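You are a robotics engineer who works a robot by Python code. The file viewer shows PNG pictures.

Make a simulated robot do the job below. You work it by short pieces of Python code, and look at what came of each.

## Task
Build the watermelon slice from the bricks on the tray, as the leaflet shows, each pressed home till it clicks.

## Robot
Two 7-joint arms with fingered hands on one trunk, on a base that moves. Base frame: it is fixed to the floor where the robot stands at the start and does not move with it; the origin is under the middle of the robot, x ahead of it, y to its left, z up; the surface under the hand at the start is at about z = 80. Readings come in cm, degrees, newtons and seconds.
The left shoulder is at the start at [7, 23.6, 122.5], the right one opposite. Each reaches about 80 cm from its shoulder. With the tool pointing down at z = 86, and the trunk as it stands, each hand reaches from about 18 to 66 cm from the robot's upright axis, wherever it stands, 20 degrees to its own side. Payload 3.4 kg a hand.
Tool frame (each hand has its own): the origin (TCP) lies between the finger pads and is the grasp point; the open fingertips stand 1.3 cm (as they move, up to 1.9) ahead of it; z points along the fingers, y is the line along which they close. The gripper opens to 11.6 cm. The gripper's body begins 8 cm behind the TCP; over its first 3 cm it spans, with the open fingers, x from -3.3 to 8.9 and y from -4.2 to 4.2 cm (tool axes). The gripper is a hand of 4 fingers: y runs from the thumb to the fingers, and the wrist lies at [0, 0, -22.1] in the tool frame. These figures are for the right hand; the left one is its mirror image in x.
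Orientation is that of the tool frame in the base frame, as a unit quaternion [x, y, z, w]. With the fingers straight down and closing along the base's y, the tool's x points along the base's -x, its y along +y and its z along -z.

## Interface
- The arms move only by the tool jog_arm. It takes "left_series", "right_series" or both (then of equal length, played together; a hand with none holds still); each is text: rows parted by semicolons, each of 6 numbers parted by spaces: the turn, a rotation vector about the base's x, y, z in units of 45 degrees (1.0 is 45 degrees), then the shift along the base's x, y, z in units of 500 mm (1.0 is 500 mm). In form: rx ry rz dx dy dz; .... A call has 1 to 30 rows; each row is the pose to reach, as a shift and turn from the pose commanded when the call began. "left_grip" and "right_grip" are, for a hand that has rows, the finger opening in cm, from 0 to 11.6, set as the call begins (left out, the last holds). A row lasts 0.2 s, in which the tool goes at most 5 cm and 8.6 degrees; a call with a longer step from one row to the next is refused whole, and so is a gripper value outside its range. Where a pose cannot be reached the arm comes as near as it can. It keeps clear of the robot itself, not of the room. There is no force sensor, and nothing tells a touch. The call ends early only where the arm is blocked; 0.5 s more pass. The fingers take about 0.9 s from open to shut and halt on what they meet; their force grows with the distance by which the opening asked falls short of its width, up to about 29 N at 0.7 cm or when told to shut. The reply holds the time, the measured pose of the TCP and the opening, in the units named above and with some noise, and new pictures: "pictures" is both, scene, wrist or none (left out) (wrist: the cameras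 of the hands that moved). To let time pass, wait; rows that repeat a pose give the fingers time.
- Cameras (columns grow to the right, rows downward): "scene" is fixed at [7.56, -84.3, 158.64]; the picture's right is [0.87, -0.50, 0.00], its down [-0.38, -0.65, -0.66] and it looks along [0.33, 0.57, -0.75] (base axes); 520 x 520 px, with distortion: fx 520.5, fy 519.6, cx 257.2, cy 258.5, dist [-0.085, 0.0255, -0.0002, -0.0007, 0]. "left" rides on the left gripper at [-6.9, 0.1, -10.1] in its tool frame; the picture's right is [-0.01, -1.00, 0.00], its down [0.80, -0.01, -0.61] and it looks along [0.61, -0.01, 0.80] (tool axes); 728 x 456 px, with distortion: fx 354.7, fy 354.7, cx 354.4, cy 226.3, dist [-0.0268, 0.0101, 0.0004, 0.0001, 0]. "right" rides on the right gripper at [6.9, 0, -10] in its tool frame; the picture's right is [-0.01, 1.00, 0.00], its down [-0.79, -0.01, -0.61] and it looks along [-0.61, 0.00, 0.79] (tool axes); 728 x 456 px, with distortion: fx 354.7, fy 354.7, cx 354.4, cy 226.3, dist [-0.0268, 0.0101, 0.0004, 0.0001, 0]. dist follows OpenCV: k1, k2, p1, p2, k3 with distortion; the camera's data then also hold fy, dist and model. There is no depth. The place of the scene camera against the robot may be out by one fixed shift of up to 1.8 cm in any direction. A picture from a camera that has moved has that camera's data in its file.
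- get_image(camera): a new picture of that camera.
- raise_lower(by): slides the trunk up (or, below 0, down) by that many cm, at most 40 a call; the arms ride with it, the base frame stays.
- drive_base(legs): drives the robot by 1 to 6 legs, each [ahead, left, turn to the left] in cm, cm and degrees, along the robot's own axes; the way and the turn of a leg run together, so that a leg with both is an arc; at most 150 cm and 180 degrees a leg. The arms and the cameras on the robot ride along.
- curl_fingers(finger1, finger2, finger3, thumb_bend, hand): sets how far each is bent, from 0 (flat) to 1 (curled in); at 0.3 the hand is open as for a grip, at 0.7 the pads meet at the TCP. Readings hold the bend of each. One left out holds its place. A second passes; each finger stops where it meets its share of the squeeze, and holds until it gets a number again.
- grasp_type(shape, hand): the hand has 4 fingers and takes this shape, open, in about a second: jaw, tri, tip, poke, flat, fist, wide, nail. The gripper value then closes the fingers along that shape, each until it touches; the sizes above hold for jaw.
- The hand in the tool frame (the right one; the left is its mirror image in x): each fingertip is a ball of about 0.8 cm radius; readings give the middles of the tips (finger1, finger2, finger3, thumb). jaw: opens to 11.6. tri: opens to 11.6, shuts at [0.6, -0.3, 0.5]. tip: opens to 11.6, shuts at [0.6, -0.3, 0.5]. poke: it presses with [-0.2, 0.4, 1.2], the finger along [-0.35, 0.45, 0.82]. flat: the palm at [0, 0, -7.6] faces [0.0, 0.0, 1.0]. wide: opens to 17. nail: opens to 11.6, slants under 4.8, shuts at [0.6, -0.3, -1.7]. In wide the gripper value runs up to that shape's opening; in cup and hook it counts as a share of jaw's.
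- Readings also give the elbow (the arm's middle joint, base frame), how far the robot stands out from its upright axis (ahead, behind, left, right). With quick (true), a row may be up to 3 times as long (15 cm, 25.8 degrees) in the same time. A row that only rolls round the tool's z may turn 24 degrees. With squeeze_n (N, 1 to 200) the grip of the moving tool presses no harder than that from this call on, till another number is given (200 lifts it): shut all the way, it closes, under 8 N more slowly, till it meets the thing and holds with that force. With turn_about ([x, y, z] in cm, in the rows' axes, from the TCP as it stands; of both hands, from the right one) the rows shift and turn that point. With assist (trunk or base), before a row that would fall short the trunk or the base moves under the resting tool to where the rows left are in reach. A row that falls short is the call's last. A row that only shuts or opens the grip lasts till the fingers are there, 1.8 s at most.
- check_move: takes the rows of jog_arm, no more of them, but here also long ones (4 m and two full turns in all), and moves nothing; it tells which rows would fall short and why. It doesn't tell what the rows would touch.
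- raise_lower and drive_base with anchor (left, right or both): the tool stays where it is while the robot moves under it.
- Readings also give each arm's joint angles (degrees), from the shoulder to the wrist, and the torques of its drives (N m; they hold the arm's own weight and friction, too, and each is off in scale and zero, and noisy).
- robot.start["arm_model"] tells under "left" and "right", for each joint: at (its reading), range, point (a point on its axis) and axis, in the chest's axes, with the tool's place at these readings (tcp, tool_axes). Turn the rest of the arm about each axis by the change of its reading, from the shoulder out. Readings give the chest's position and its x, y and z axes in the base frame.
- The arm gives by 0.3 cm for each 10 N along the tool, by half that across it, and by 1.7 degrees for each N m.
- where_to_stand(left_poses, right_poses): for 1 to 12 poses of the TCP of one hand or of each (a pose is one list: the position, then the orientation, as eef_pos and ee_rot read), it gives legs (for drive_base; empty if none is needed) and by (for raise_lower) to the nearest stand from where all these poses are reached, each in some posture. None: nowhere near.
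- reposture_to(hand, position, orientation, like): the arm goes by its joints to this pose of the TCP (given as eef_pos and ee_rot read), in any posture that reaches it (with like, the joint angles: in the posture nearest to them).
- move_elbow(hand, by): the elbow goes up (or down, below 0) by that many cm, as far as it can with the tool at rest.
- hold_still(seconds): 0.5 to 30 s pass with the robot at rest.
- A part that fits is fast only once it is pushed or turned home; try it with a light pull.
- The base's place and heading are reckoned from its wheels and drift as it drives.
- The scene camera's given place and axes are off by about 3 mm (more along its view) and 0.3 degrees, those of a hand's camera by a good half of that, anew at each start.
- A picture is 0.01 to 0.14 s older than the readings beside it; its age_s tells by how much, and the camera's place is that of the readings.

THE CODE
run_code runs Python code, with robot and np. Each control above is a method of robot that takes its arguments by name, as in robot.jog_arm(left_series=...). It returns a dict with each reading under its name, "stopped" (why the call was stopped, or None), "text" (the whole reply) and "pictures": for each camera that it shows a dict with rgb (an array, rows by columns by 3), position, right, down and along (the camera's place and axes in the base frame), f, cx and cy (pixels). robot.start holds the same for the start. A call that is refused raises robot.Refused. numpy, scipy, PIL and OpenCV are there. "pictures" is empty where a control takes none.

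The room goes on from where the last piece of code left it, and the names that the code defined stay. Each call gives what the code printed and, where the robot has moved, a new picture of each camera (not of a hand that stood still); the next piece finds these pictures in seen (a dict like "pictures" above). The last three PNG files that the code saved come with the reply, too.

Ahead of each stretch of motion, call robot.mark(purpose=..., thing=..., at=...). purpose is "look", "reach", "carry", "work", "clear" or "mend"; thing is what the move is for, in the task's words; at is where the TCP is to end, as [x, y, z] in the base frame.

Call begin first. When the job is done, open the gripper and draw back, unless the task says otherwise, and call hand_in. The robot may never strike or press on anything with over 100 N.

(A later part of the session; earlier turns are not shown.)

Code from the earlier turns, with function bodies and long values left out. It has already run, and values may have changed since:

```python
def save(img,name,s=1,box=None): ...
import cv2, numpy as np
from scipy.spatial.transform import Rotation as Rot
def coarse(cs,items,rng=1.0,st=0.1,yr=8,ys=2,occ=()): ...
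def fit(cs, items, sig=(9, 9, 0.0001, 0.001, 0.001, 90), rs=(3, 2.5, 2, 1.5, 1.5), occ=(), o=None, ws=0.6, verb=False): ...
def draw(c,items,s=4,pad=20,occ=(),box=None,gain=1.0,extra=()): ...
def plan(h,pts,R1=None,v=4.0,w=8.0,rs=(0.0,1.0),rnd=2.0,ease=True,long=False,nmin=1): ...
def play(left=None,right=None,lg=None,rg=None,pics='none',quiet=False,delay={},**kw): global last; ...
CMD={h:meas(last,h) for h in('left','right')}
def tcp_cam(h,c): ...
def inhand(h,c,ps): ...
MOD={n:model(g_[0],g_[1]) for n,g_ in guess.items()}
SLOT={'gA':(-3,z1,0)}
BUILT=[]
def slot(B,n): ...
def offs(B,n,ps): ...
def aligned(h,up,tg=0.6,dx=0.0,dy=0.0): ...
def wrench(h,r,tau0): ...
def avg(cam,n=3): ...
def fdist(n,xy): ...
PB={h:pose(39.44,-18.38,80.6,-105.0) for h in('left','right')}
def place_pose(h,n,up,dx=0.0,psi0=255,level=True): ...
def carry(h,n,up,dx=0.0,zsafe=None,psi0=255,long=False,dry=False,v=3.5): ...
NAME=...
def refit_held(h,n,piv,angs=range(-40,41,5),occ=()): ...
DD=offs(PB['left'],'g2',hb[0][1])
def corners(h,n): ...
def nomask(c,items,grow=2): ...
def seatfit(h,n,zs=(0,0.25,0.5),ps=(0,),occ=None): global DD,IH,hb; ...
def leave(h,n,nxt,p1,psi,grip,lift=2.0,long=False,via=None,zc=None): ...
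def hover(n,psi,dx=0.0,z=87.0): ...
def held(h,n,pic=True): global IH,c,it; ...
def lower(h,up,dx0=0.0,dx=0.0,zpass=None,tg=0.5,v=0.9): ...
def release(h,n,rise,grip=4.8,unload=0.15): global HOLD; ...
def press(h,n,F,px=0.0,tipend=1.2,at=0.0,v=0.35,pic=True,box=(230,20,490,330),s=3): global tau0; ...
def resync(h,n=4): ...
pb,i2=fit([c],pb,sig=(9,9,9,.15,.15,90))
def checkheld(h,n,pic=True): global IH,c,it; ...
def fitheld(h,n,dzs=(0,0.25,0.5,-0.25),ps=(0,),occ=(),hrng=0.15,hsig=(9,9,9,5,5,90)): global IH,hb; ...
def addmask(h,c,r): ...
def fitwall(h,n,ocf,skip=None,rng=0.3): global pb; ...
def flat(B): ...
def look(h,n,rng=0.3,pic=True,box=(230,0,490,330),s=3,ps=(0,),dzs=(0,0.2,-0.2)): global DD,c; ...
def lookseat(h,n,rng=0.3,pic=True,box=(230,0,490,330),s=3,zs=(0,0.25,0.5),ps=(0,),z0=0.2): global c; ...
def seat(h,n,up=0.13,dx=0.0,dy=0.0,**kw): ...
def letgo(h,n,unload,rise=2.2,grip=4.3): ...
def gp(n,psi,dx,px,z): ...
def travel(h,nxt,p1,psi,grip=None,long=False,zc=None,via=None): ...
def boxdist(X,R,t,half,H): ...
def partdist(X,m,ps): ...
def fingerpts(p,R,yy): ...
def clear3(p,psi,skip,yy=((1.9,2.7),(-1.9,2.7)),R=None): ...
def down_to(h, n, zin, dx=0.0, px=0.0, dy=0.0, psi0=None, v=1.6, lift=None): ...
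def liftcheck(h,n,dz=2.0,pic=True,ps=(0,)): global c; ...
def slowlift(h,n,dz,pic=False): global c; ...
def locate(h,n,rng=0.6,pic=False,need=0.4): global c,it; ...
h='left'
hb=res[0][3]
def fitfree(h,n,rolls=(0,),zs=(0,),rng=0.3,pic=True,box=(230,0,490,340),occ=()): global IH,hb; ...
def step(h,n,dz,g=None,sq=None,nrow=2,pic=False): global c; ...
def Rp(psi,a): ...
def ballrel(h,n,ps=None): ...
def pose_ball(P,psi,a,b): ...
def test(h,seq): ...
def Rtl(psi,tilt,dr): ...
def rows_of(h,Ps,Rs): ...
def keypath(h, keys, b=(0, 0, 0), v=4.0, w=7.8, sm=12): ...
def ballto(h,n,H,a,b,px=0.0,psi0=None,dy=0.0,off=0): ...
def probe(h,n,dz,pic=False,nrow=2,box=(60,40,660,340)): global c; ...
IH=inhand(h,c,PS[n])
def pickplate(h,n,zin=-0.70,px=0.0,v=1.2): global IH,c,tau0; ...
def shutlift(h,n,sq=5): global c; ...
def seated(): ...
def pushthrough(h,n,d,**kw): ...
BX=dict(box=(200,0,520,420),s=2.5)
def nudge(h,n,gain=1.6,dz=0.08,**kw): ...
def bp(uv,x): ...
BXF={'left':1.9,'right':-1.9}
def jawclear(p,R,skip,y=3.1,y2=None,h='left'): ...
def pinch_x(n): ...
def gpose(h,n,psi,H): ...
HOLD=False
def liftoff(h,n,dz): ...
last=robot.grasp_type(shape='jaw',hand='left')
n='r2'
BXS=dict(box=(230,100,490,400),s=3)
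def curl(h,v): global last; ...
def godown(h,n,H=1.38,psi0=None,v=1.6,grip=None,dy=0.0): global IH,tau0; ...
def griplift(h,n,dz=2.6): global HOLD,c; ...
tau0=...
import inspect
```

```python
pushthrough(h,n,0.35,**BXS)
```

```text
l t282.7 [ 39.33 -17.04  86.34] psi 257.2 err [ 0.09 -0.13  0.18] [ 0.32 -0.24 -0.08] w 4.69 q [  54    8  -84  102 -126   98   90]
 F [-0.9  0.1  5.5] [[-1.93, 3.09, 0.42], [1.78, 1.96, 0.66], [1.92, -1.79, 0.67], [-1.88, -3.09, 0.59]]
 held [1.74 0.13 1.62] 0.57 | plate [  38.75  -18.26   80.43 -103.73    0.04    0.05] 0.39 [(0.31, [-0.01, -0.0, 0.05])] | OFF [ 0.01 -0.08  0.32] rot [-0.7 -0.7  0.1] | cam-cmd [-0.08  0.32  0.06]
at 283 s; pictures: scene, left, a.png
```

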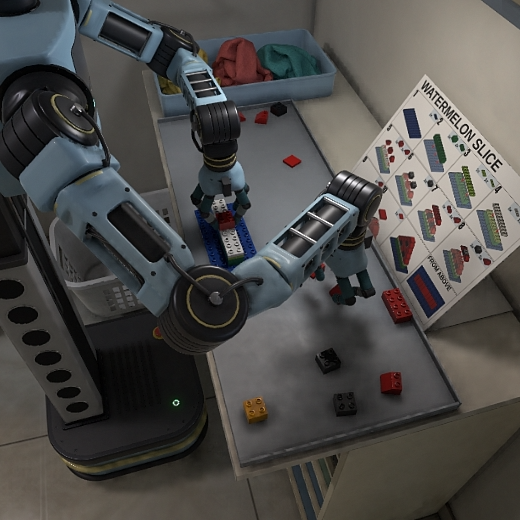

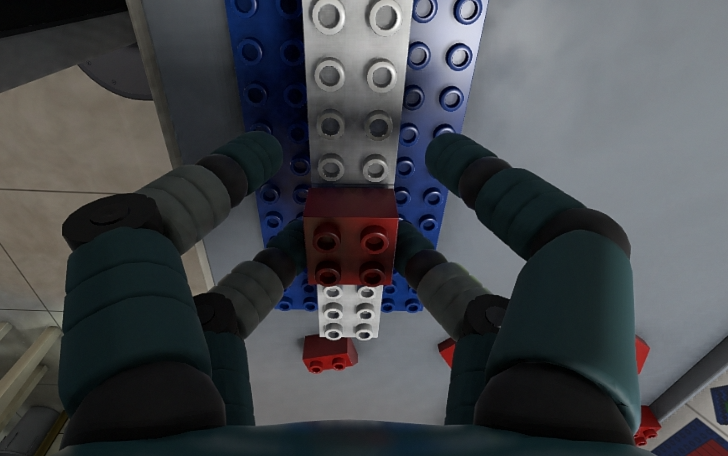

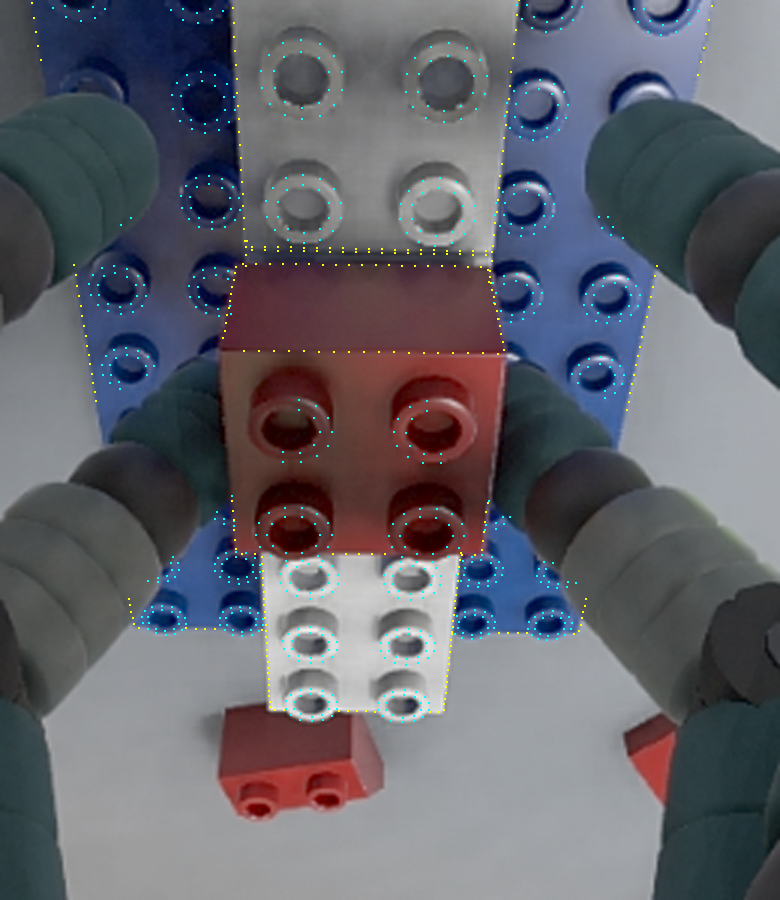

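```python
release(h,n,2.95);curl(h,0.72)
lookseat(h,n,zs=(0.1,0.3),z0=0.3,**BXS);print(last[h+'_fingertips'])
```

```text
l t285.3 [ 39.41 -17.01  89.16] psi 257.2 err [ 0.17 -0.1   0.05] [ 0.32 -0.24 -0.08] w 4.84 q [  56    7  -82  104 -123  101   92]
  curl 0.72 [[1.88, 1.4, 0.55], [1.96, -1.53, 0.45]] None
 plate [  38.72  -18.32   80.54 -103.82   -0.      0.03] 0.4 [(0.31, [-0.16, -0.0, -0.01])] cam-cmd [-0.    0.26  0.03]
  seat 0.6 170 [-0.04 -0.08  0.35] [-1.6 -1.5  0.1]
  seat 0.58 171 [-0.24 -0.04  0.37] [-0.5  2.5  0.1]
  in tool [1.74 0.23 4.38]
[[-1.95, 3.35, 0.52], [1.88, 1.4, 0.55], [1.96, -1.53, 0.45], [-1.87, -3.22, 0.54]]
at 287 s; pictures: scene, left, a.png
```

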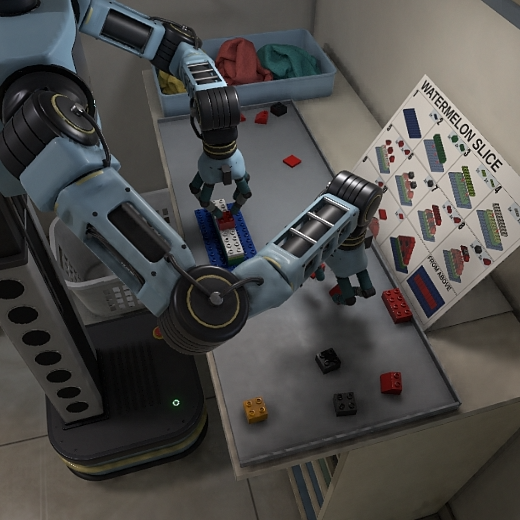

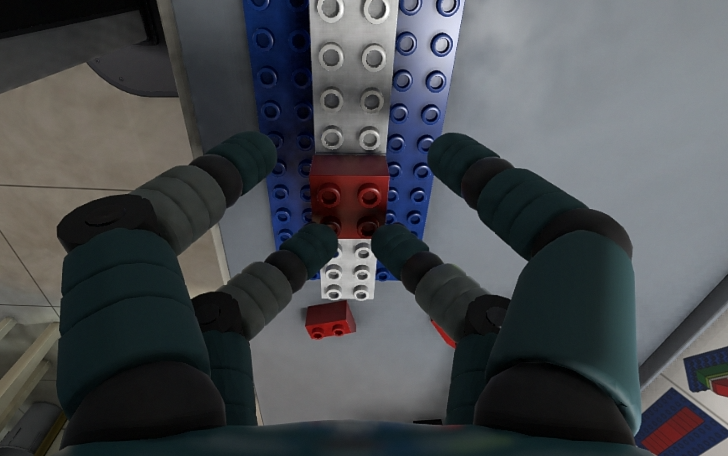

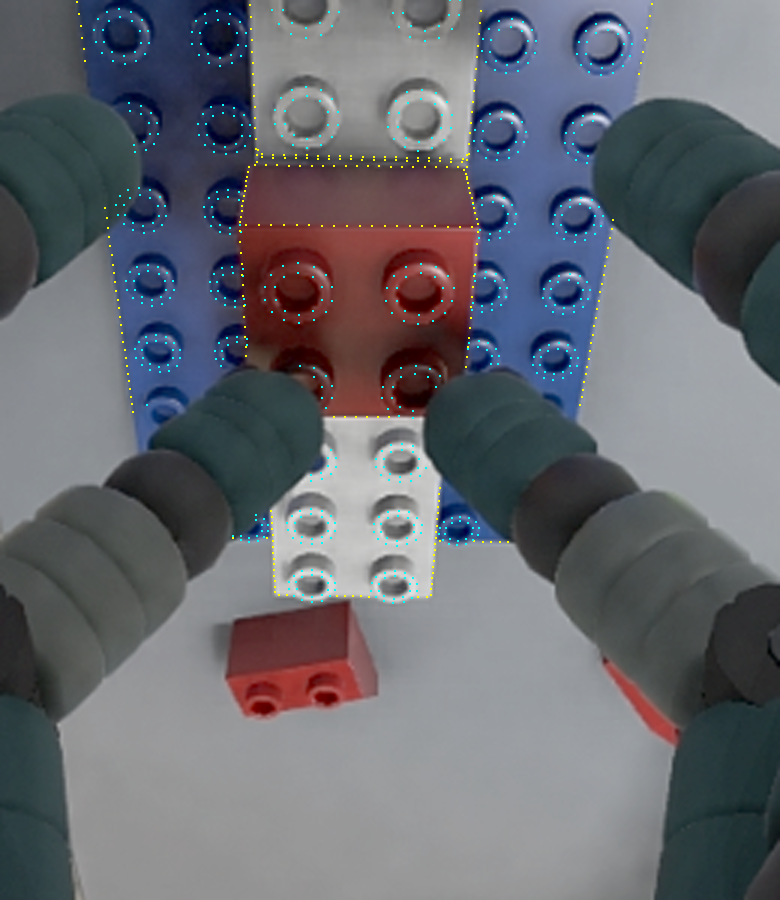

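```python
r=robot.get_image(camera='left');print([k for k in r.keys()]);print(r.get('left_fingertips'));print(r['text'][:1500]);print(last['text'][:2500])
```

```text
['stopped', 'text', 'taken', 'pictures']
None
taken
time_s: 286.6
left_eef_pos: [39.42, -17.01, 89.14]
left_ee_rot: [-0.624, 0.781, 0.002, 0.006]
left_gripper_width: 4.98
left_shape: fingers
left_bend: [0.53, 0.67, 0.65, 0.54]
left_fingertips: [[-1.95, 3.35, 0.52], [1.88, 1.4, 0.55], [1.96, -1.53, 0.45], [-1.87, -3.22, 0.54]]
left_joint angles: [55.7, 7.2, -81.5, 104.1, -123.0, 101.4, 91.5]
left_joint torques: [8.27, -2.47, 5.69, 0.55, 0.17, 0.27, -0.12]
left_elbow: [43.87, 12.91, 107.0]
right_eef_pos: [48.78, -42.73, 84.76]
right_ee_rot: [0.027, 1.0, -0.001, -0.001]
right_gripper_width: 4.27
right_shape: nail
right_bend: [0.59, 0.59, 0.59, 0.48]
right_fingertips: [[1.9, 2.72, -1.48], [-1.88, 2.74, -1.41], [-1.92, -2.88, -1.5], [1.87, -2.73, -1.48]]
right_joint angles: [39.5, 51.4, -50.8, 95.9, -119.3, 89.0, 114.1]
right_joint torques: [9.85, 3.99, 5.67, 2.75, -0.01, 0.04, 0.01]
right_elbow: [19.32, -50.98, 109.03]
trunk travel left (down, up): [-73.0, 21.0]
robot x, y, heading: [9.54, -4.5, -13.1]
stands out: [52.0, 26.3, 30.1, 51.3]
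chest position: [9.51, -4.26, 122.32]
chest axes: [[0.9737, -0.2278, -0.0025], [0.2278, 0.9737, 0.0013], [0.0022, -0.0018, 1.0]]
at 287 s; pictures: none, as the robot has not moved
```

```python
curl(h,0.74)
if abs(last[h+'_fingertips'][1][1])<1.15:
    press(h,n,17,px=BXF[h],tipend=1.5,**BXS)
```

```text
curl 0.74 [[1.93, 0.62, 0.24], [1.96, -0.71, 0.26]] None
l t289.1 [ 39.19 -16.71  88.49] psi 257.2 err [0.05 0.01 0.81] [-0.52 -0.47 -0.01] w 4.98 q [  55    8  -82  105 -124  100   91]
 F [ 1.4 -1.2 19.2] [[-1.95, 3.35, 0.52], [1.95, 0.55, 0.1], [1.88, -0.67, 0.12], [-1.87, -3.22, 0.54]]
 plate [  38.69  -18.33   80.58 -103.93    0.03    0.08] 0.4 [] cam-cmd [-0.07  0.27  0.8 ]
  seat 0.64 137 [-0.22 -0.05  0.26] [-0.1  3.7  0.2]
  seat 0.64 137 [-0.03 -0.06  0.32] [-0.6 -0.7  0.2]
  in tool [1.68 0.04 3.81]
at 289 s; pictures: scene, left, a.png
```

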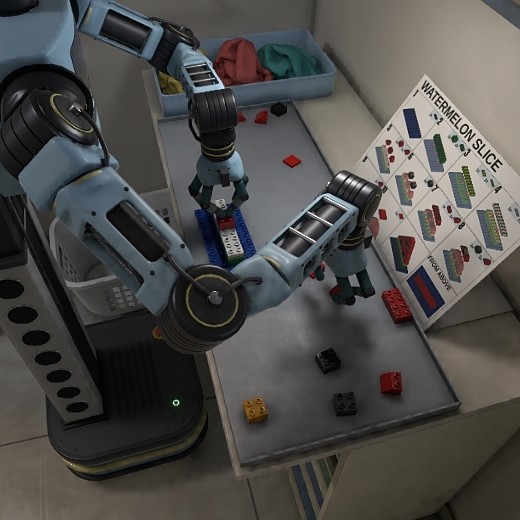

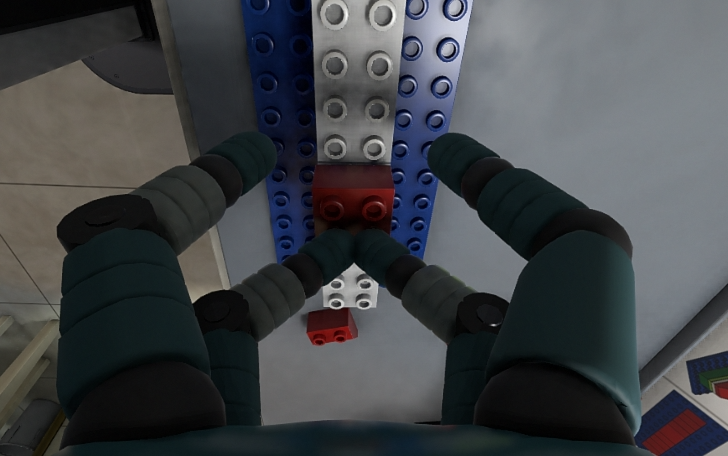

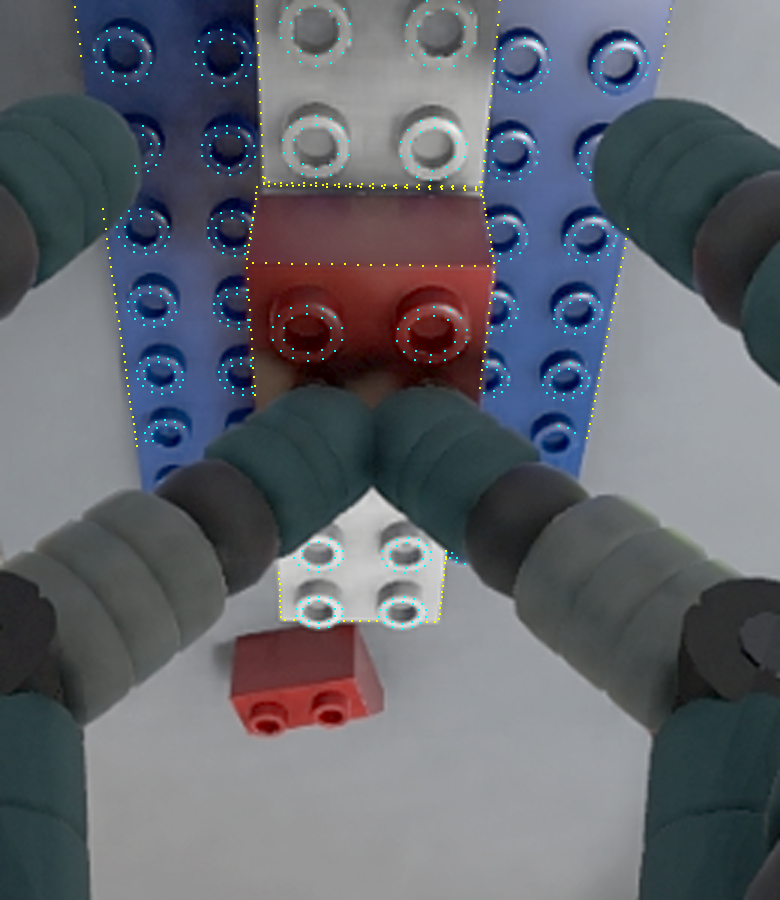

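```python
c=avg(h,6);addmask(h,c,last)
R_,t_=slot(PB[h],n)
b=[(MOD[n],(R_,t_+PB[h][0]@[-0.03,-0.06,0.32]))]
b,i1=fit([c],b,sig=(.2,.2,1,1,1,5),rs=(2,1.5,1.5),occ=[(MOD[k],slot(PB[h],k)) for k in BUILT]);print(i1,offs(PB[h],n,b[0][1]))
save(draw(c,pb+b,s=8,box=(295,125,415,245),gain=1.9),'a.png')
save(draw(c,[],s=8,box=(295,125,415,245),gain=1.9),'b.png')
print(SLOT)
```

```text
{'n': 137, 'good': 0.66, 'rms': 0.34, 'sd': array([0.021, 0.029, 0.051, 0.461, 0.567, 0.472]), 'q': array([ 0.01 ,  0.002, -0.013, -0.352,  0.303,  0.417])} (array([-0.03401107, -0.05103645,  0.30747552]), array([-0.2096995 , -0.41434616,  0.41717535]))
Traceback (most recent call last):
  File "code156", line 6, in <module>
    save(draw(c,[],s=8,box=(295,125,415,245),gain=1.9),'b.png')
         ~~~~^^^^^^^^^^^^^^^^^^^^^^^^^^^^^^^^^^^^^^^^^
ValueError: need at least one array to concatenate
at 289 s; pictures: a.png
```

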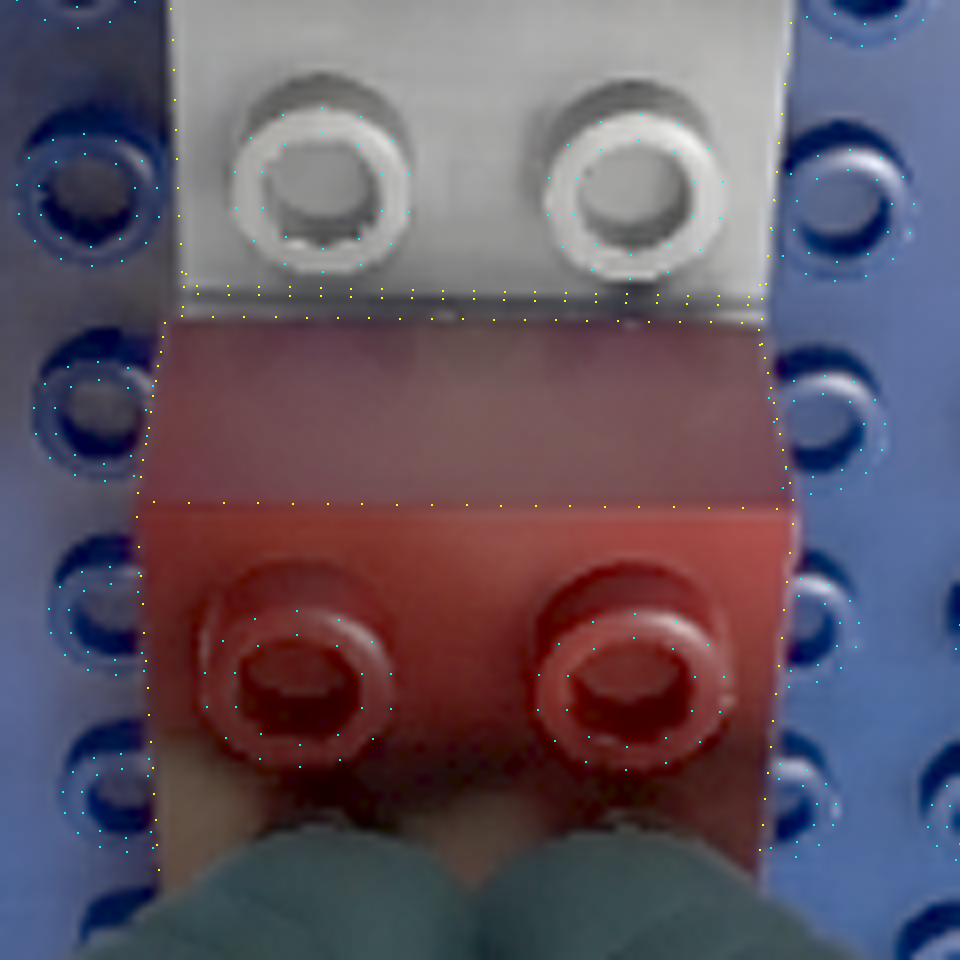

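```python
def more(h,n,dz,dx=0.0,dy=0.0,**kw):
    d=PB[h][0]@[dx,dy,-dz]
    play(**{h:plan(h,[CMD[h][0]+d*[1,1,0.5],CMD[h][0]+d],v=0.2,ease=False,rnd=0,nmin=2)})
    print(' F',wrench(h,last,tau0)[0],last[h+'_fingertips'][1:3]);lookseat(h,n,zs=(0,0.3),z0=0,**kw)
more(h,n,0.3,0.03,0.08,**BXS)
```

```text
l t289.7 [ 39.23 -16.72  88.44] psi 257.1 err [0.02 0.05 1.06] [-0.66 -0.29 -0.17] w 4.98 q [  55    8  -82  104 -124  100   91]
 F [-1.3  1.6 24.4] [[1.96, 0.7, 0.15], [1.89, -0.71, 0.1]]
 plate [  38.67  -18.33   80.58 -103.78    0.01    0.09] 0.41 [] cam-cmd [-0.13  0.31  1.05]
  seat 0.66 136 [-0.02 -0.07  0.3 ] [-0.8 -0.6  0. ]
  seat 0.65 137 [-0.22 -0.05  0.26] [-0.4  4.   0.1]
  in tool [1.87 0.11 3.73]
at 290 s; pictures: scene, a.png
```

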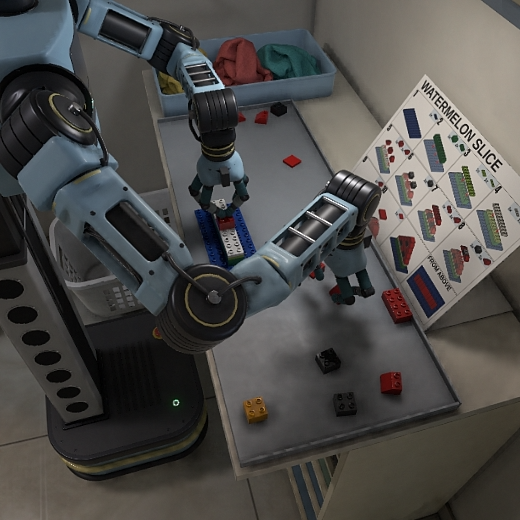

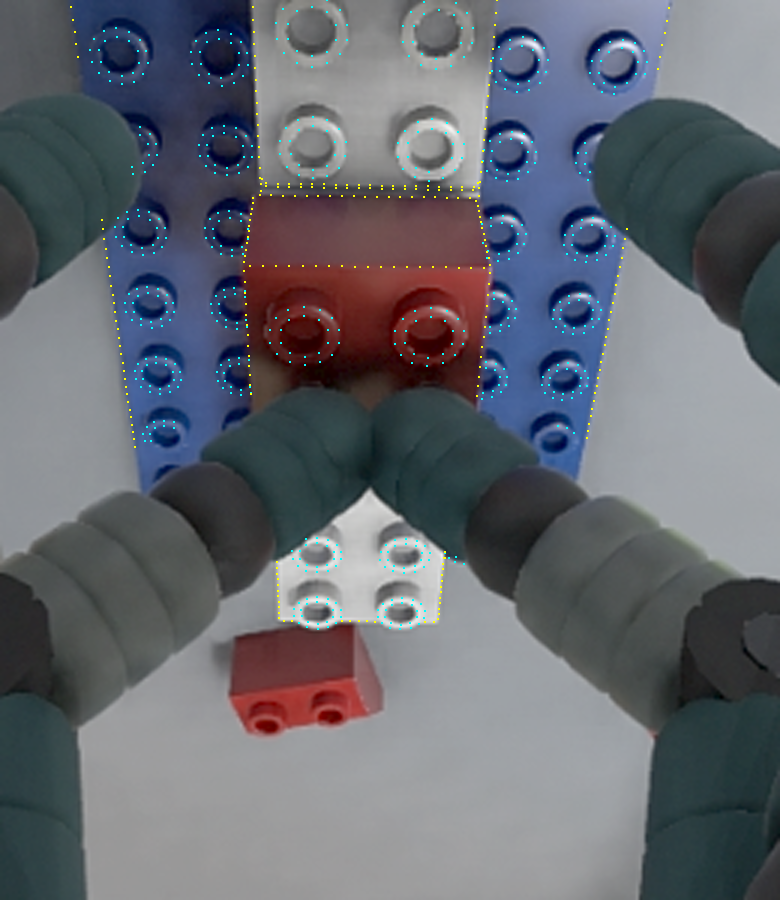

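```python
d=PB[h][0]@[0.0,0.2,0]
p0=CMD[h][0]
robot.mark(purpose='work',thing=NAME[n],at=(p0+d+[0,0,0.75]).round(1).tolist())
play(**{h:plan(h,[p0+[0,0,0.75]+d*0.2,p0+[0,0,0.78]+d],v=0.3,ease=False,rnd=0,nmin=4)})
print(' F',wrench(h,last,tau0)[0],last[h+'_fingertips'][1:3]);lookseat(h,n,zs=(0,0.3,0.4),z0=0,**BXS)
```

```text
l t291.0 [ 39.35 -16.84  88.28] psi 257.1 err [-0.06 -0.02  0.12] [-0.09 -0.28 -0.17] w 4.98 q [  55    8  -82  104 -124  100   91]
 F [-1.2  1.   7.1] [[1.96, 0.7, 0.15], [1.89, -0.71, 0.1]]
 plate [  38.69  -18.35   80.59 -103.82   -0.05   -0.03] 0.4 [] cam-cmd [-0.13  0.25  0.34]
  seat 0.66 136 [-0.02 -0.07  0.31] [-1.  -0.5  0.1]
  seat 0.64 136 [-0.02 -0.07  0.31] [-0.9 -0.6  0. ]
  in tool [1.86 0.26 3.75]
at 291 s; pictures: scene, a.png
```

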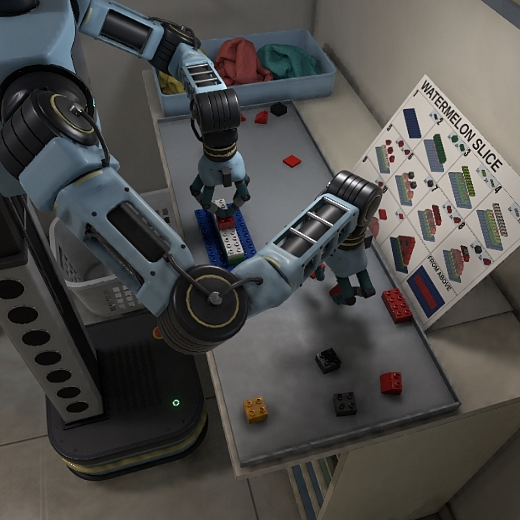

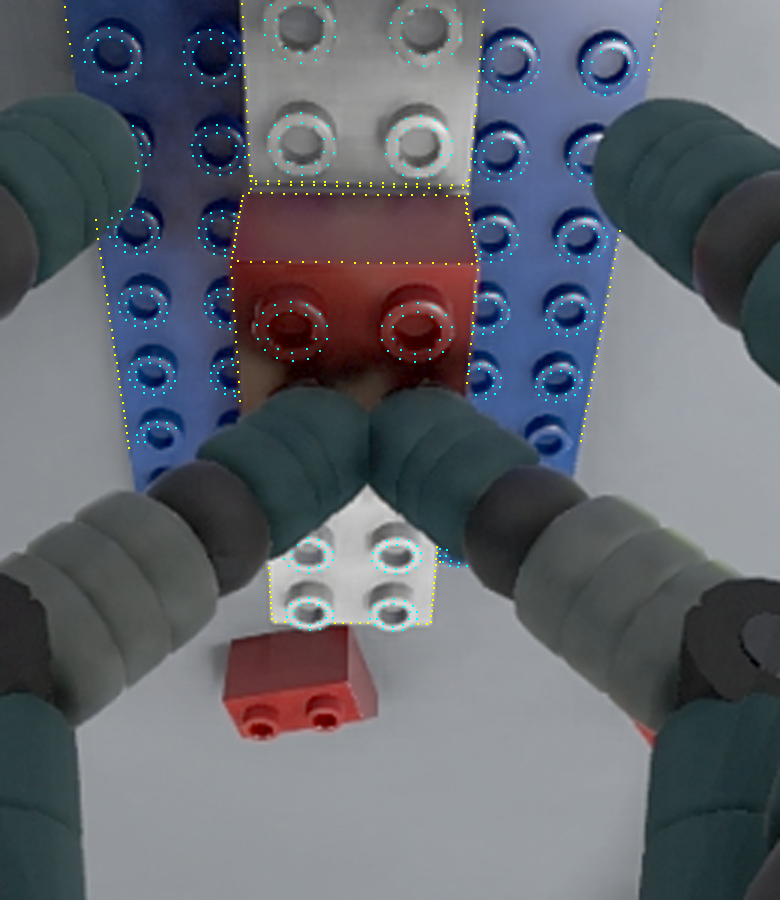

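```python
pt,Rt=tcp_cam(h,c);o=hb[0][1][1]
tgt=o+[0,0,1.8]-Rt@[1.88,0.1,0]
pc=tgt-np.array([-0.07,0.25,0.05])
print(pc,CMD[h][0])
robot.mark(purpose='mend',thing=NAME[n],at=pc.round(1).tolist())
p0=CMD[h][0];Ps=[p0+[0,0,0.5],p0+[0,0,0.65],p0+[0,0,0.65]]+[p0+[0,0,0.65]+(pc-p0-[0,0,0.65])*s for s in(0.15,0.45,0.8,1)]
play(**{h:rows_of(h,np.array(Ps),[CMD[h][1]]*len(Ps)),h[0]+'g':4.8});tau0=last[h+'_joint torques']
IH=(IH[0],np.array([1.88,0.1,1.8]));look(h,n,**BXS)
```

```text
[ 39.21371293 -16.75477736  86.49545109] [ 39.4085893  -16.81915501  88.15839416]
l t293.0 [ 39.15 -16.79  86.63] psi 257.3 err [-0.06 -0.04  0.13] [ 0.39 -0.33 -0.01] w 4.81 q [  54    8  -84  102 -125   98   91]
 held [1.91 0.16 1.76] 0.37 | plate [  38.74  -18.38   80.42 -103.86    0.01    0.03] 0.38 [(0.29, [-0.16, -0.0, 0.04])] | OFF [ 0.01 -0.13  0.39] rot [ 3.7  0.4 -0.3] | cam-cmd [-0.04  0.21 -0.06]
at 293 s; pictures: scene, left, a.png
```

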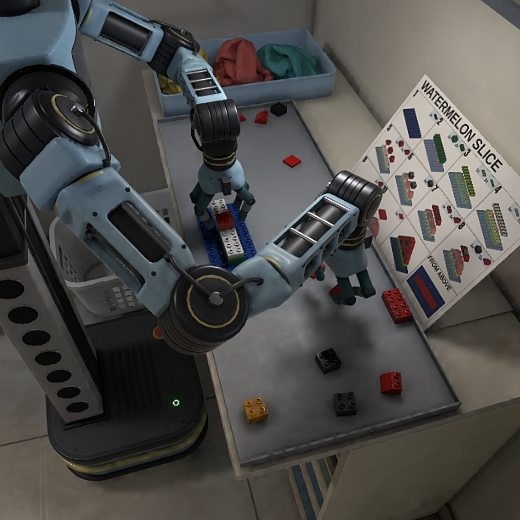

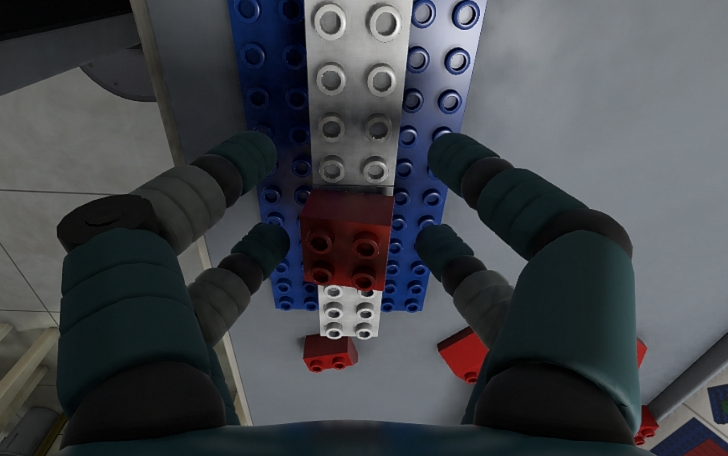

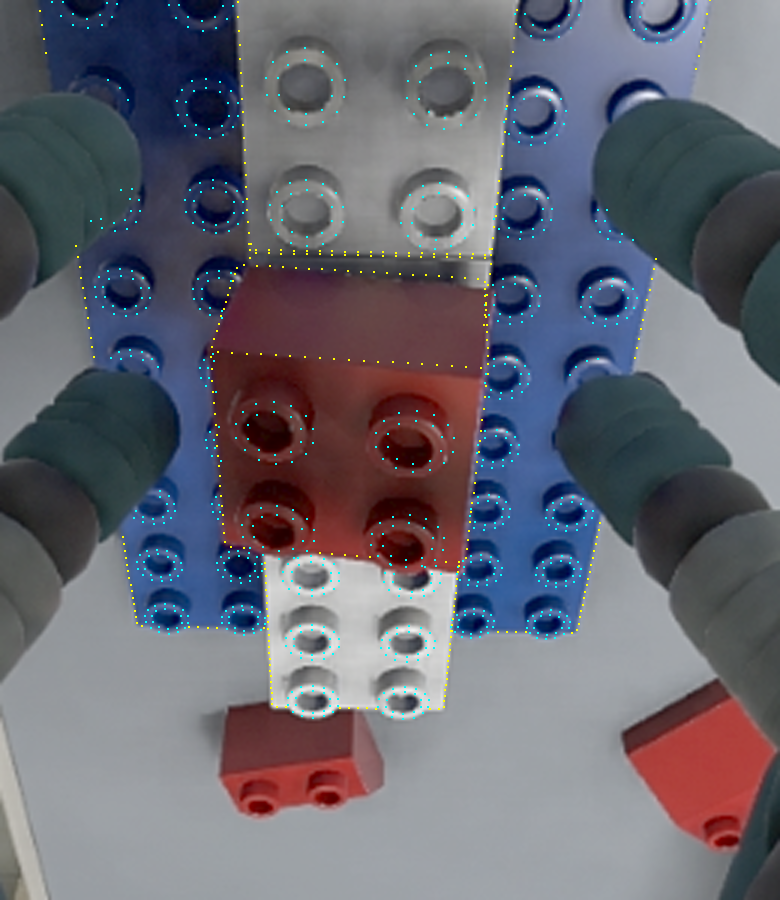

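```python
c=avg(h,5);addmask(h,c,last)
R_,t_=slot(PB[h],n);res=[]
for ro in(3,6,9):
  for z in(0.2,0.4,0.6):
    b=[(MOD[n],(Rot.from_rotvec(np.radians(ro)*PB[h][0][:,0]).as_matrix()@R_,t_+PB[h][0]@[0,-0.1,z]))]
    b=coarse([c],b,rng=0.15,st=0.05,yr=3,ys=1);b,i1=fit([c],b,sig=(9,9,9,20,20,20));res.append((i1['good'],b))
res.sort(key=lambda r:-r[0])
for r in res[:4]: print(r[0],[x.round(2) for x in offs(PB[h],n,r[1][0][1])])
hb=res[0][1];IH=inhand(h,c,hb[0][1]);print(IH[1])
save(draw(c,pb+hb,s=7,box=(285,160,415,305),gain=1.9),'a.png')
```

```text
0.63 [array([ 0.14, -0.02,  0.33]), array([ 8.74,  0.11, -0.12])]
0.62 [array([ 0.14, -0.02,  0.33]), array([ 8.77,  0.09, -0.07])]
0.61 [array([ 0.14, -0.02,  0.34]), array([ 8.75,  0.07, -0.07])]
0.54 [array([ 0.06, -0.01,  0.43]), array([ 8.2 ,  0.26, -0.31])]
[2.042917   0.04758429 1.82042616]
at 293 s; pictures: a.png
```

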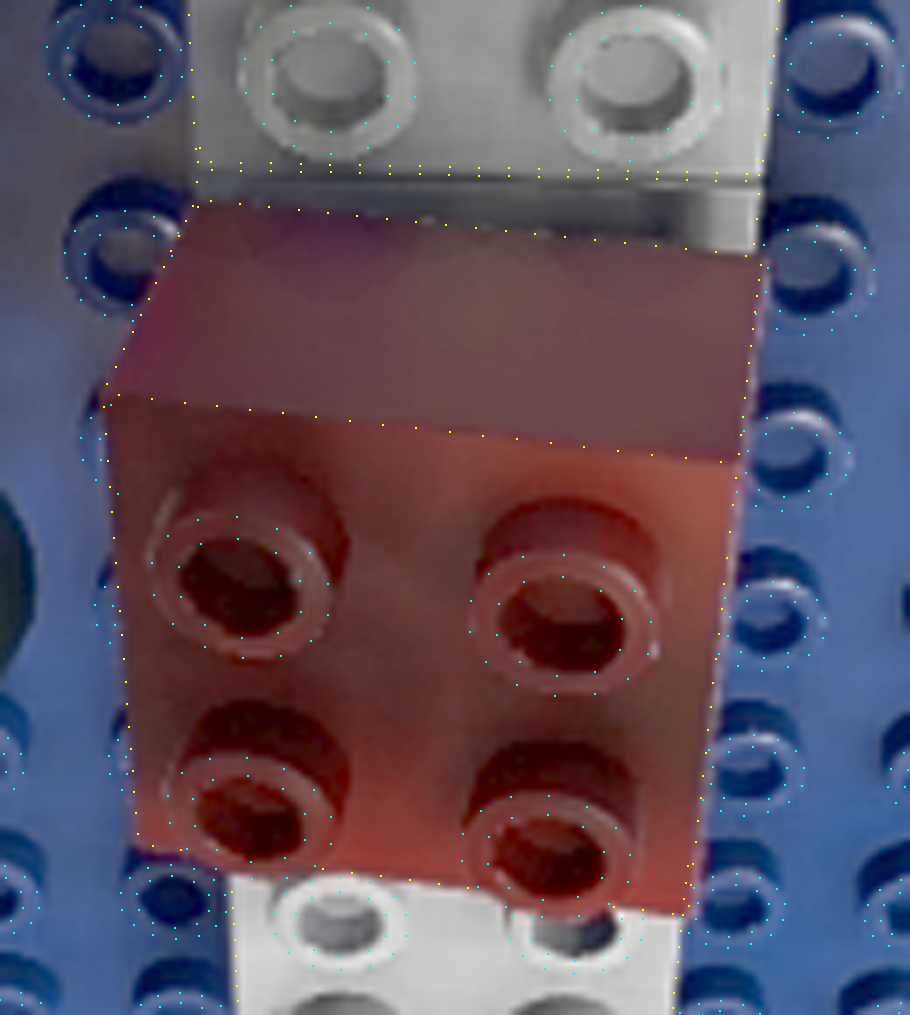

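```python
def lookroll(h,n,rolls=(0,4,8),zs=(0.2,0.4),box=(285,150,415,305),s=6,pitch=(0,)):
    global c,hb,IH,DD
    c=avg(h,4);addmask(h,c,last);PB[h]=flat(PB[h])
    i2=fitwall(h,n,lambda B:[(MOD[n],(slot(B,n)[0],slot(B,n)[1]+[0,0,0.3]))],skip=n)
    R_,t_=slot(PB[h],n);res=[];cm=nomask(c,[(MOD[n],(R_,t_+[0,0,0.3]))],1) if HOLD else c
    occ=[(MOD[k],slot(PB[h],k)) for k in BUILT if k!=n]
    for ro in rolls:
      for pi in pitch:
        for z in zs:
            b=[(MOD[n],(Rot.from_rotvec(np.radians(ro)*PB[h][0][:,0]+np.radians(pi)*PB[h][0][:,1]).as_matrix()@R_,t_+PB[h][0]@[0,0,z]))]
            b=coarse([cm],b,rng=0.15,st=0.05,yr=3,ys=1,occ=occ);b,i1=fit([cm],b,sig=(9,9,9,20,20,20),occ=occ);res.append((i1['good'],b))
    res.sort(key=lambda r:-r[0])
    for r in res[:3]: print('  ',r[0],[x.round(2) for x in offs(PB[h],n,r[1][0][1])])
    hb=res[0][1];IH=inhand(h,c,hb[0][1]);DD=offs(PB[h],n,hb[0][1]);print('  in tool',IH[1].round(2),'plate',i2['good'],'cam-cmd',(tcp_cam(h,c)[0]-CMD[h][0]).round(2))
    save(draw(c,pb+hb,s=s,box=box,gain=1.9),'a.png')
curl(h,0.70);HOLD=True
lookroll(h,n)
```

```text
curl 0.7 [[1.95, 2.26, 0.65], [1.89, -2.03, 0.72]] None
   0.56 [array([ 0.12, -0.03,  0.29]), array([ 4.59,  0.29, -0.78])]
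   0.56 [array([ 0.12, -0.03,  0.29]), array([ 4.57,  0.28, -0.82])]
   0.56 [array([ 0.12, -0.03,  0.29]), array([ 4.61,  0.31, -0.76])]
  in tool [2.05 0.08 1.83] plate 0.39 cam-cmd [-0.03  0.21 -0.06]
at 294 s; pictures: scene, a.png
```

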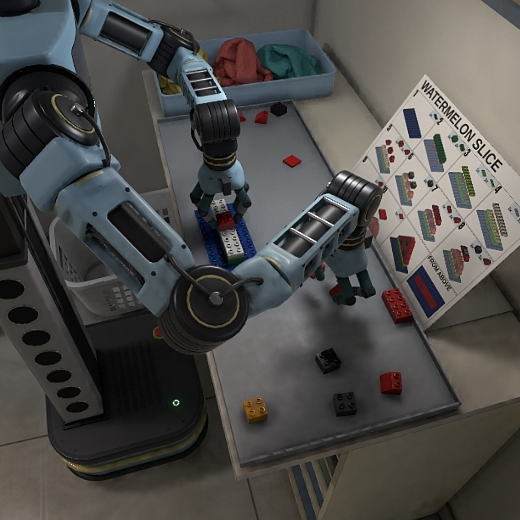

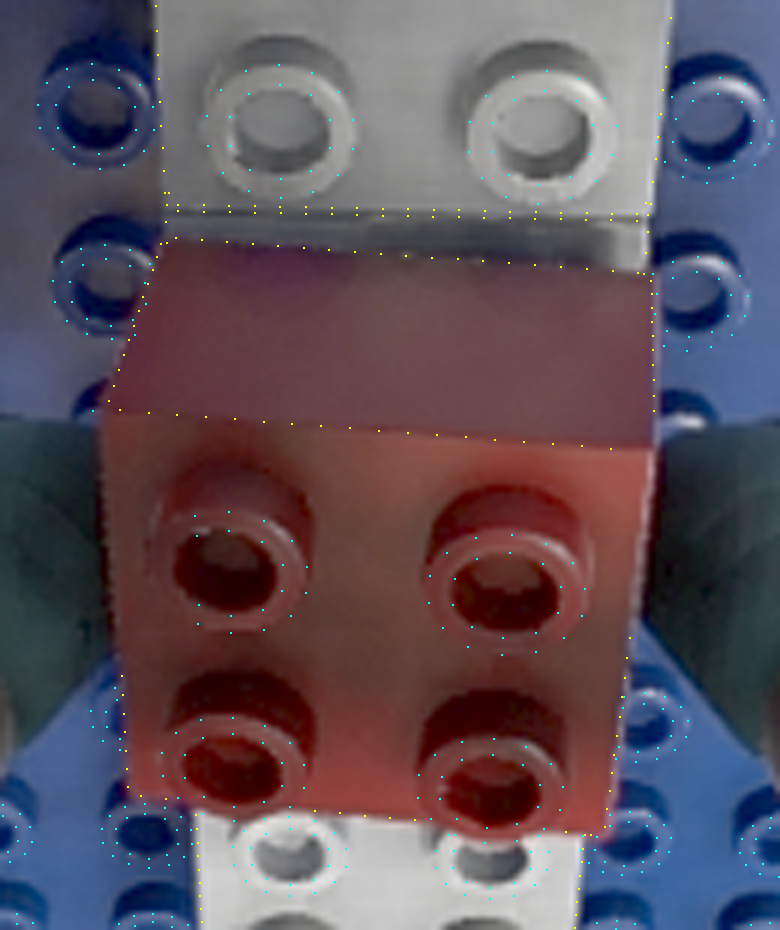

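```python
m=MOD['r2'];print(np.unique(m['K'],return_counts=True))
def sub(m,sel):
    d=dict(m)
    for k in('P','T','N1','N2','K'): d[k]=m[k][sel]
    return d
c=avg(h,10);addmask(h,c,last);cm=nomask(c,hb,1)
for k in np.unique(m['K']):
    P=m['P'][m['K']==k];print(k,P[:,2].min(),P[:,2].max(),np.linalg.norm(np.abs(P[:,:2])-0.8,axis=1).round(2)[:6])
for name,sel in(('all',m['K']>-9),('body',m['K']==0),('studs',m['K']>0)):
    for d in(0,0.15,-0.15):
        v=hb[0][1][1]-c['position'];v/=np.linalg.norm(v)
        b=[(sub(m,sel),(hb[0][1][0],hb[0][1][1]-v*d))]
        b,i1=fit([cm],b,sig=(9,9,9,20,20,20),rs=(2,1.5,1.5,1.2,1.2));print(name,d,i1['good'],i1['n'],[x.round(2) for x in offs(PB[h],n,b[0][1])],i1['sd'][:3])
# same for the white plate next to it
for k in('w4','w6'):
  m=MOD[k]
  for name,sel in(('all',m['K']>-9),('body',m['K']==0),('studs',m['K']>0)):
    b=[(sub(m,sel),slot(PB[h],k))];b,i1=fit([c],b,sig=(9,9,9,.1,.1,20),rs=(2,1.5,1.5,1.2,1.2),occ=hb);print(k,name,i1['good'],i1['n'],[x.round(2) for x in offs(PB[h],k,b[0][1])])
```

```text
(array([0, 1, 2]), array([200,  56,  40]))
0 0.0 1.92 [1.04 0.94 0.85 0.8  0.78 0.79]
1 2.37 2.37 [0.46 0.45 0.46 0.46 0.46 0.46]
2 2.37 2.37 [0.32 0.32 0.32 0.32 0.32 0.32]
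all 0 0.61 205 [array([ 0.11, -0.02,  0.3 ]), array([ 5.33,  0.35, -0.25])] [0.017 0.024 0.027]
all 0.15 0.6 205 [array([ 0.1 , -0.02,  0.31]), array([ 5.28,  0.37, -0.27])] [0.017 0.024 0.027]
all -0.15 0.61 205 [array([ 0.1 , -0.02,  0.31]), array([ 5.33,  0.34, -0.26])] [0.017 0.024 0.027]
body 0 0.89 109 [array([ 0.09, -0.01,  0.34]), array([6.01, 0.27, 0.05])] [0.02  0.025 0.03 ]
body 0.15 0.87 109 [array([ 0.09, -0.01,  0.34]), array([5.98, 0.32, 0.06])] [0.02  0.025 0.03 ]
body -0.15 0.85 109 [array([ 0.09, -0.01,  0.34]), array([6.  , 0.28, 0.1 ])] [0.02  0.025 0.03 ]
studs 0 0.38 96 [array([0.06, 0.  , 0.34]), array([ 5.36,  0.12, -0.08])] [0.06  0.148 0.126]
studs 0.15 0.38 96 [array([0.06, 0.  , 0.34]), array([ 5.34,  0.15, -0.07])] [0.06  0.146 0.125]
studs -0.15 0.37 96 [array([0.06, 0.  , 0.34]), array([ 5.34,  0.18, -0.11])] [0.06  0.147 0.126]
w4 all 0.6 285 [array([-0.02, -0.  ,  0.07]), array([-0.  ,  0.01,  0.08])]
w4 body 0.97 93 [array([-0.04, -0.  ,  0.1 ]), array([ 0.  , -0.  ,  0.09])]
w4 studs 0.45 192 [array([ 0., -0., -0.]), array([-0.  , -0.  ,  0.07])]
w6 all 0.55 246 [array([-0.07, -0.  ,  0.07]), array([-0.  ,  0.  ,  0.02])]
w6 body 0.76 109 [array([-0.09, -0.  ,  0.1 ]), array([-0.  ,  0.01, -0.  ])]
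w6 studs 0.39 137 [array([ 0.07,  0.  , -0.07]), array([ 0.  , -0.  ,  0.12])]
at 294 s; pictures: none, as the robot has not moved
```

```python
DD=(np.array([0.08,-0.01,0.36]),np.array([5.6,0.3,-0.2]))
p1,R1=aligned(h,0.72,tg=1.0)
robot.mark(purpose='mend',thing=NAME[n],at=p1.round(1).tolist())
play(**{h:plan(h,[CMD[h][0]+[0,0,0.35],p1],R1,v=0.3,rs=(0.3,1),ease=False,rnd=0.1,nmin=4)});tau0=last[h+'_joint torques']
lookroll(h,n,rolls=(0,3),zs=(0.55,0.8))
```

```text
l t295.4 [ 39.54 -16.75  86.9 ] psi 257.3 err [ 0.13 -0.04  0.07] [ 0.06 -0.13 -0.13] w 4.96 q [  54    8  -81   99 -120   98   87]
   0.57 [array([-0.02,  0.03,  0.67]), array([0.27, 0.14, 0.04])]
   0.57 [array([-0.02,  0.03,  0.68]), array([0.27, 0.12, 0.05])]
   0.57 [array([-0.02,  0.03,  0.68]), array([0.26, 0.11, 0.04])]
  in tool [2.01 0.05 1.84] plate 0.36 cam-cmd [0.03 0.22 0.1 ]
at 295 s; pictures: scene, left, a.png
```

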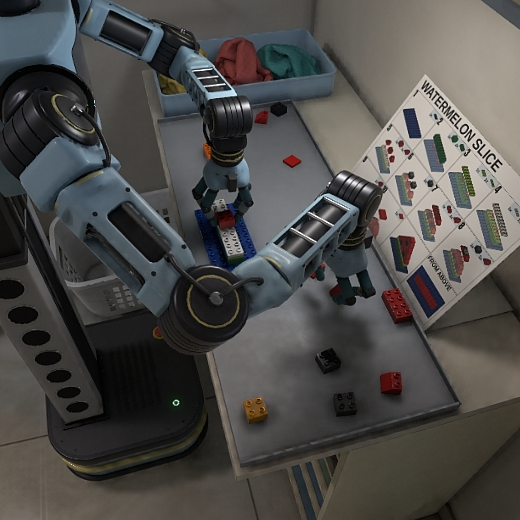

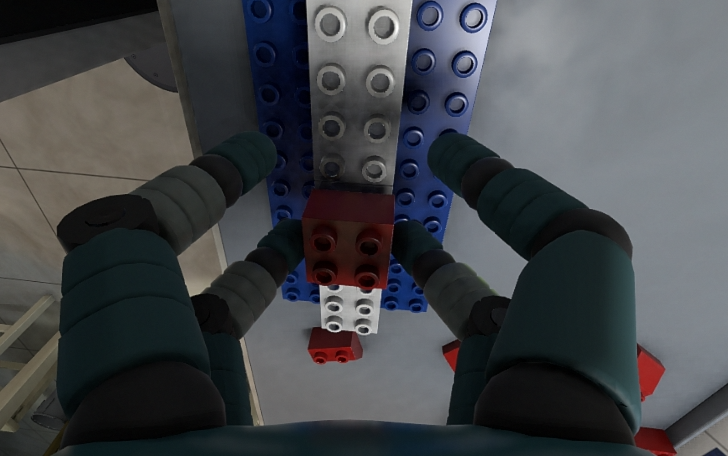

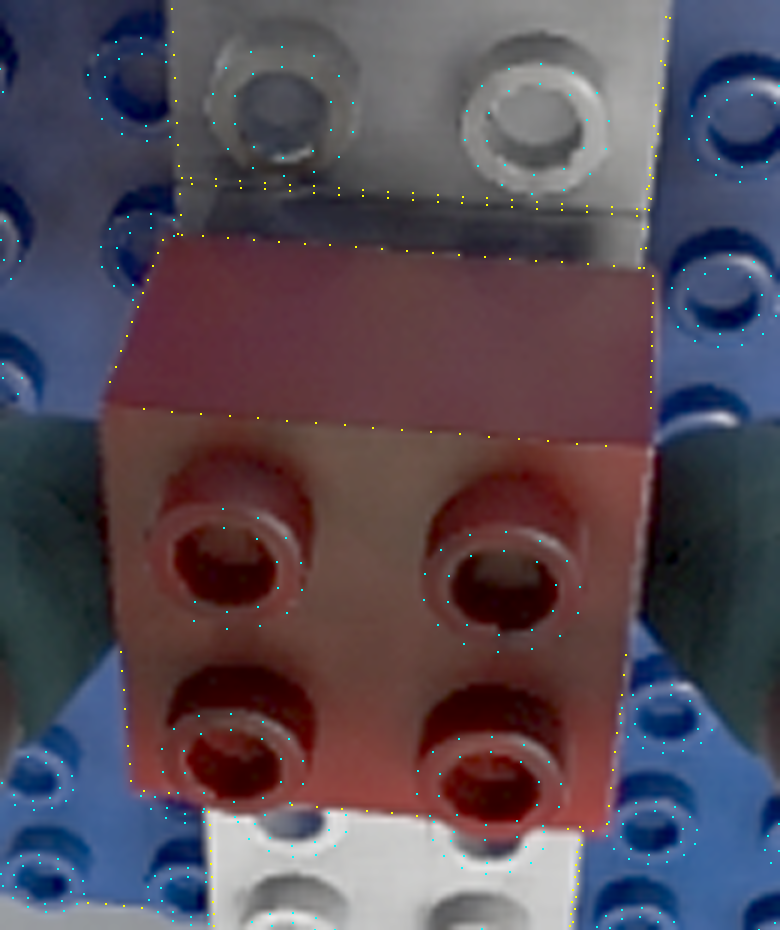

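```python
robot.mark(purpose='work',thing=NAME[n],at=(CMD[h][0]-[0,0,0.6]).round(1).tolist())
p1,R=aligned(h,0.55,tg=0.4,dx=0.03);p2,_=aligned(h,0.08,tg=0.4,dx=0.03)
play(**{h:plan(h,[p1,p2],R,v=0.2,ease=False,rnd=0.1,rs=(0,0.3))})
lookroll(h,n,rolls=(0,),zs=(0.1,0.25,0.4));print(' F',wrench(h,last,tau0)[0])
```

```text
l t296.4 [ 39.42 -16.76  86.38] psi 257.1 err [ 0.04 -0.01  0.14] [-0.02 -0.31 -0.34] w 4.96 q [  54    8  -82   98 -120   98   87]
   0.55 [array([ 0.09, -0.04,  0.26]), array([-0.67,  0.01, -0.17])]
   0.53 [array([ 0.07, -0.02,  0.28]), array([-0.62,  0.03,  0.12])]
   0.53 [array([ 0.07, -0.03,  0.28]), array([-0.64, -0.04,  0.1 ])]
  in tool [2.04 0.11 1.71] plate 0.36 cam-cmd [-0.03  0.23  0.13]
 F [-0.6 -1.7  4.1]
at 296 s; pictures: scene, left, a.png
```

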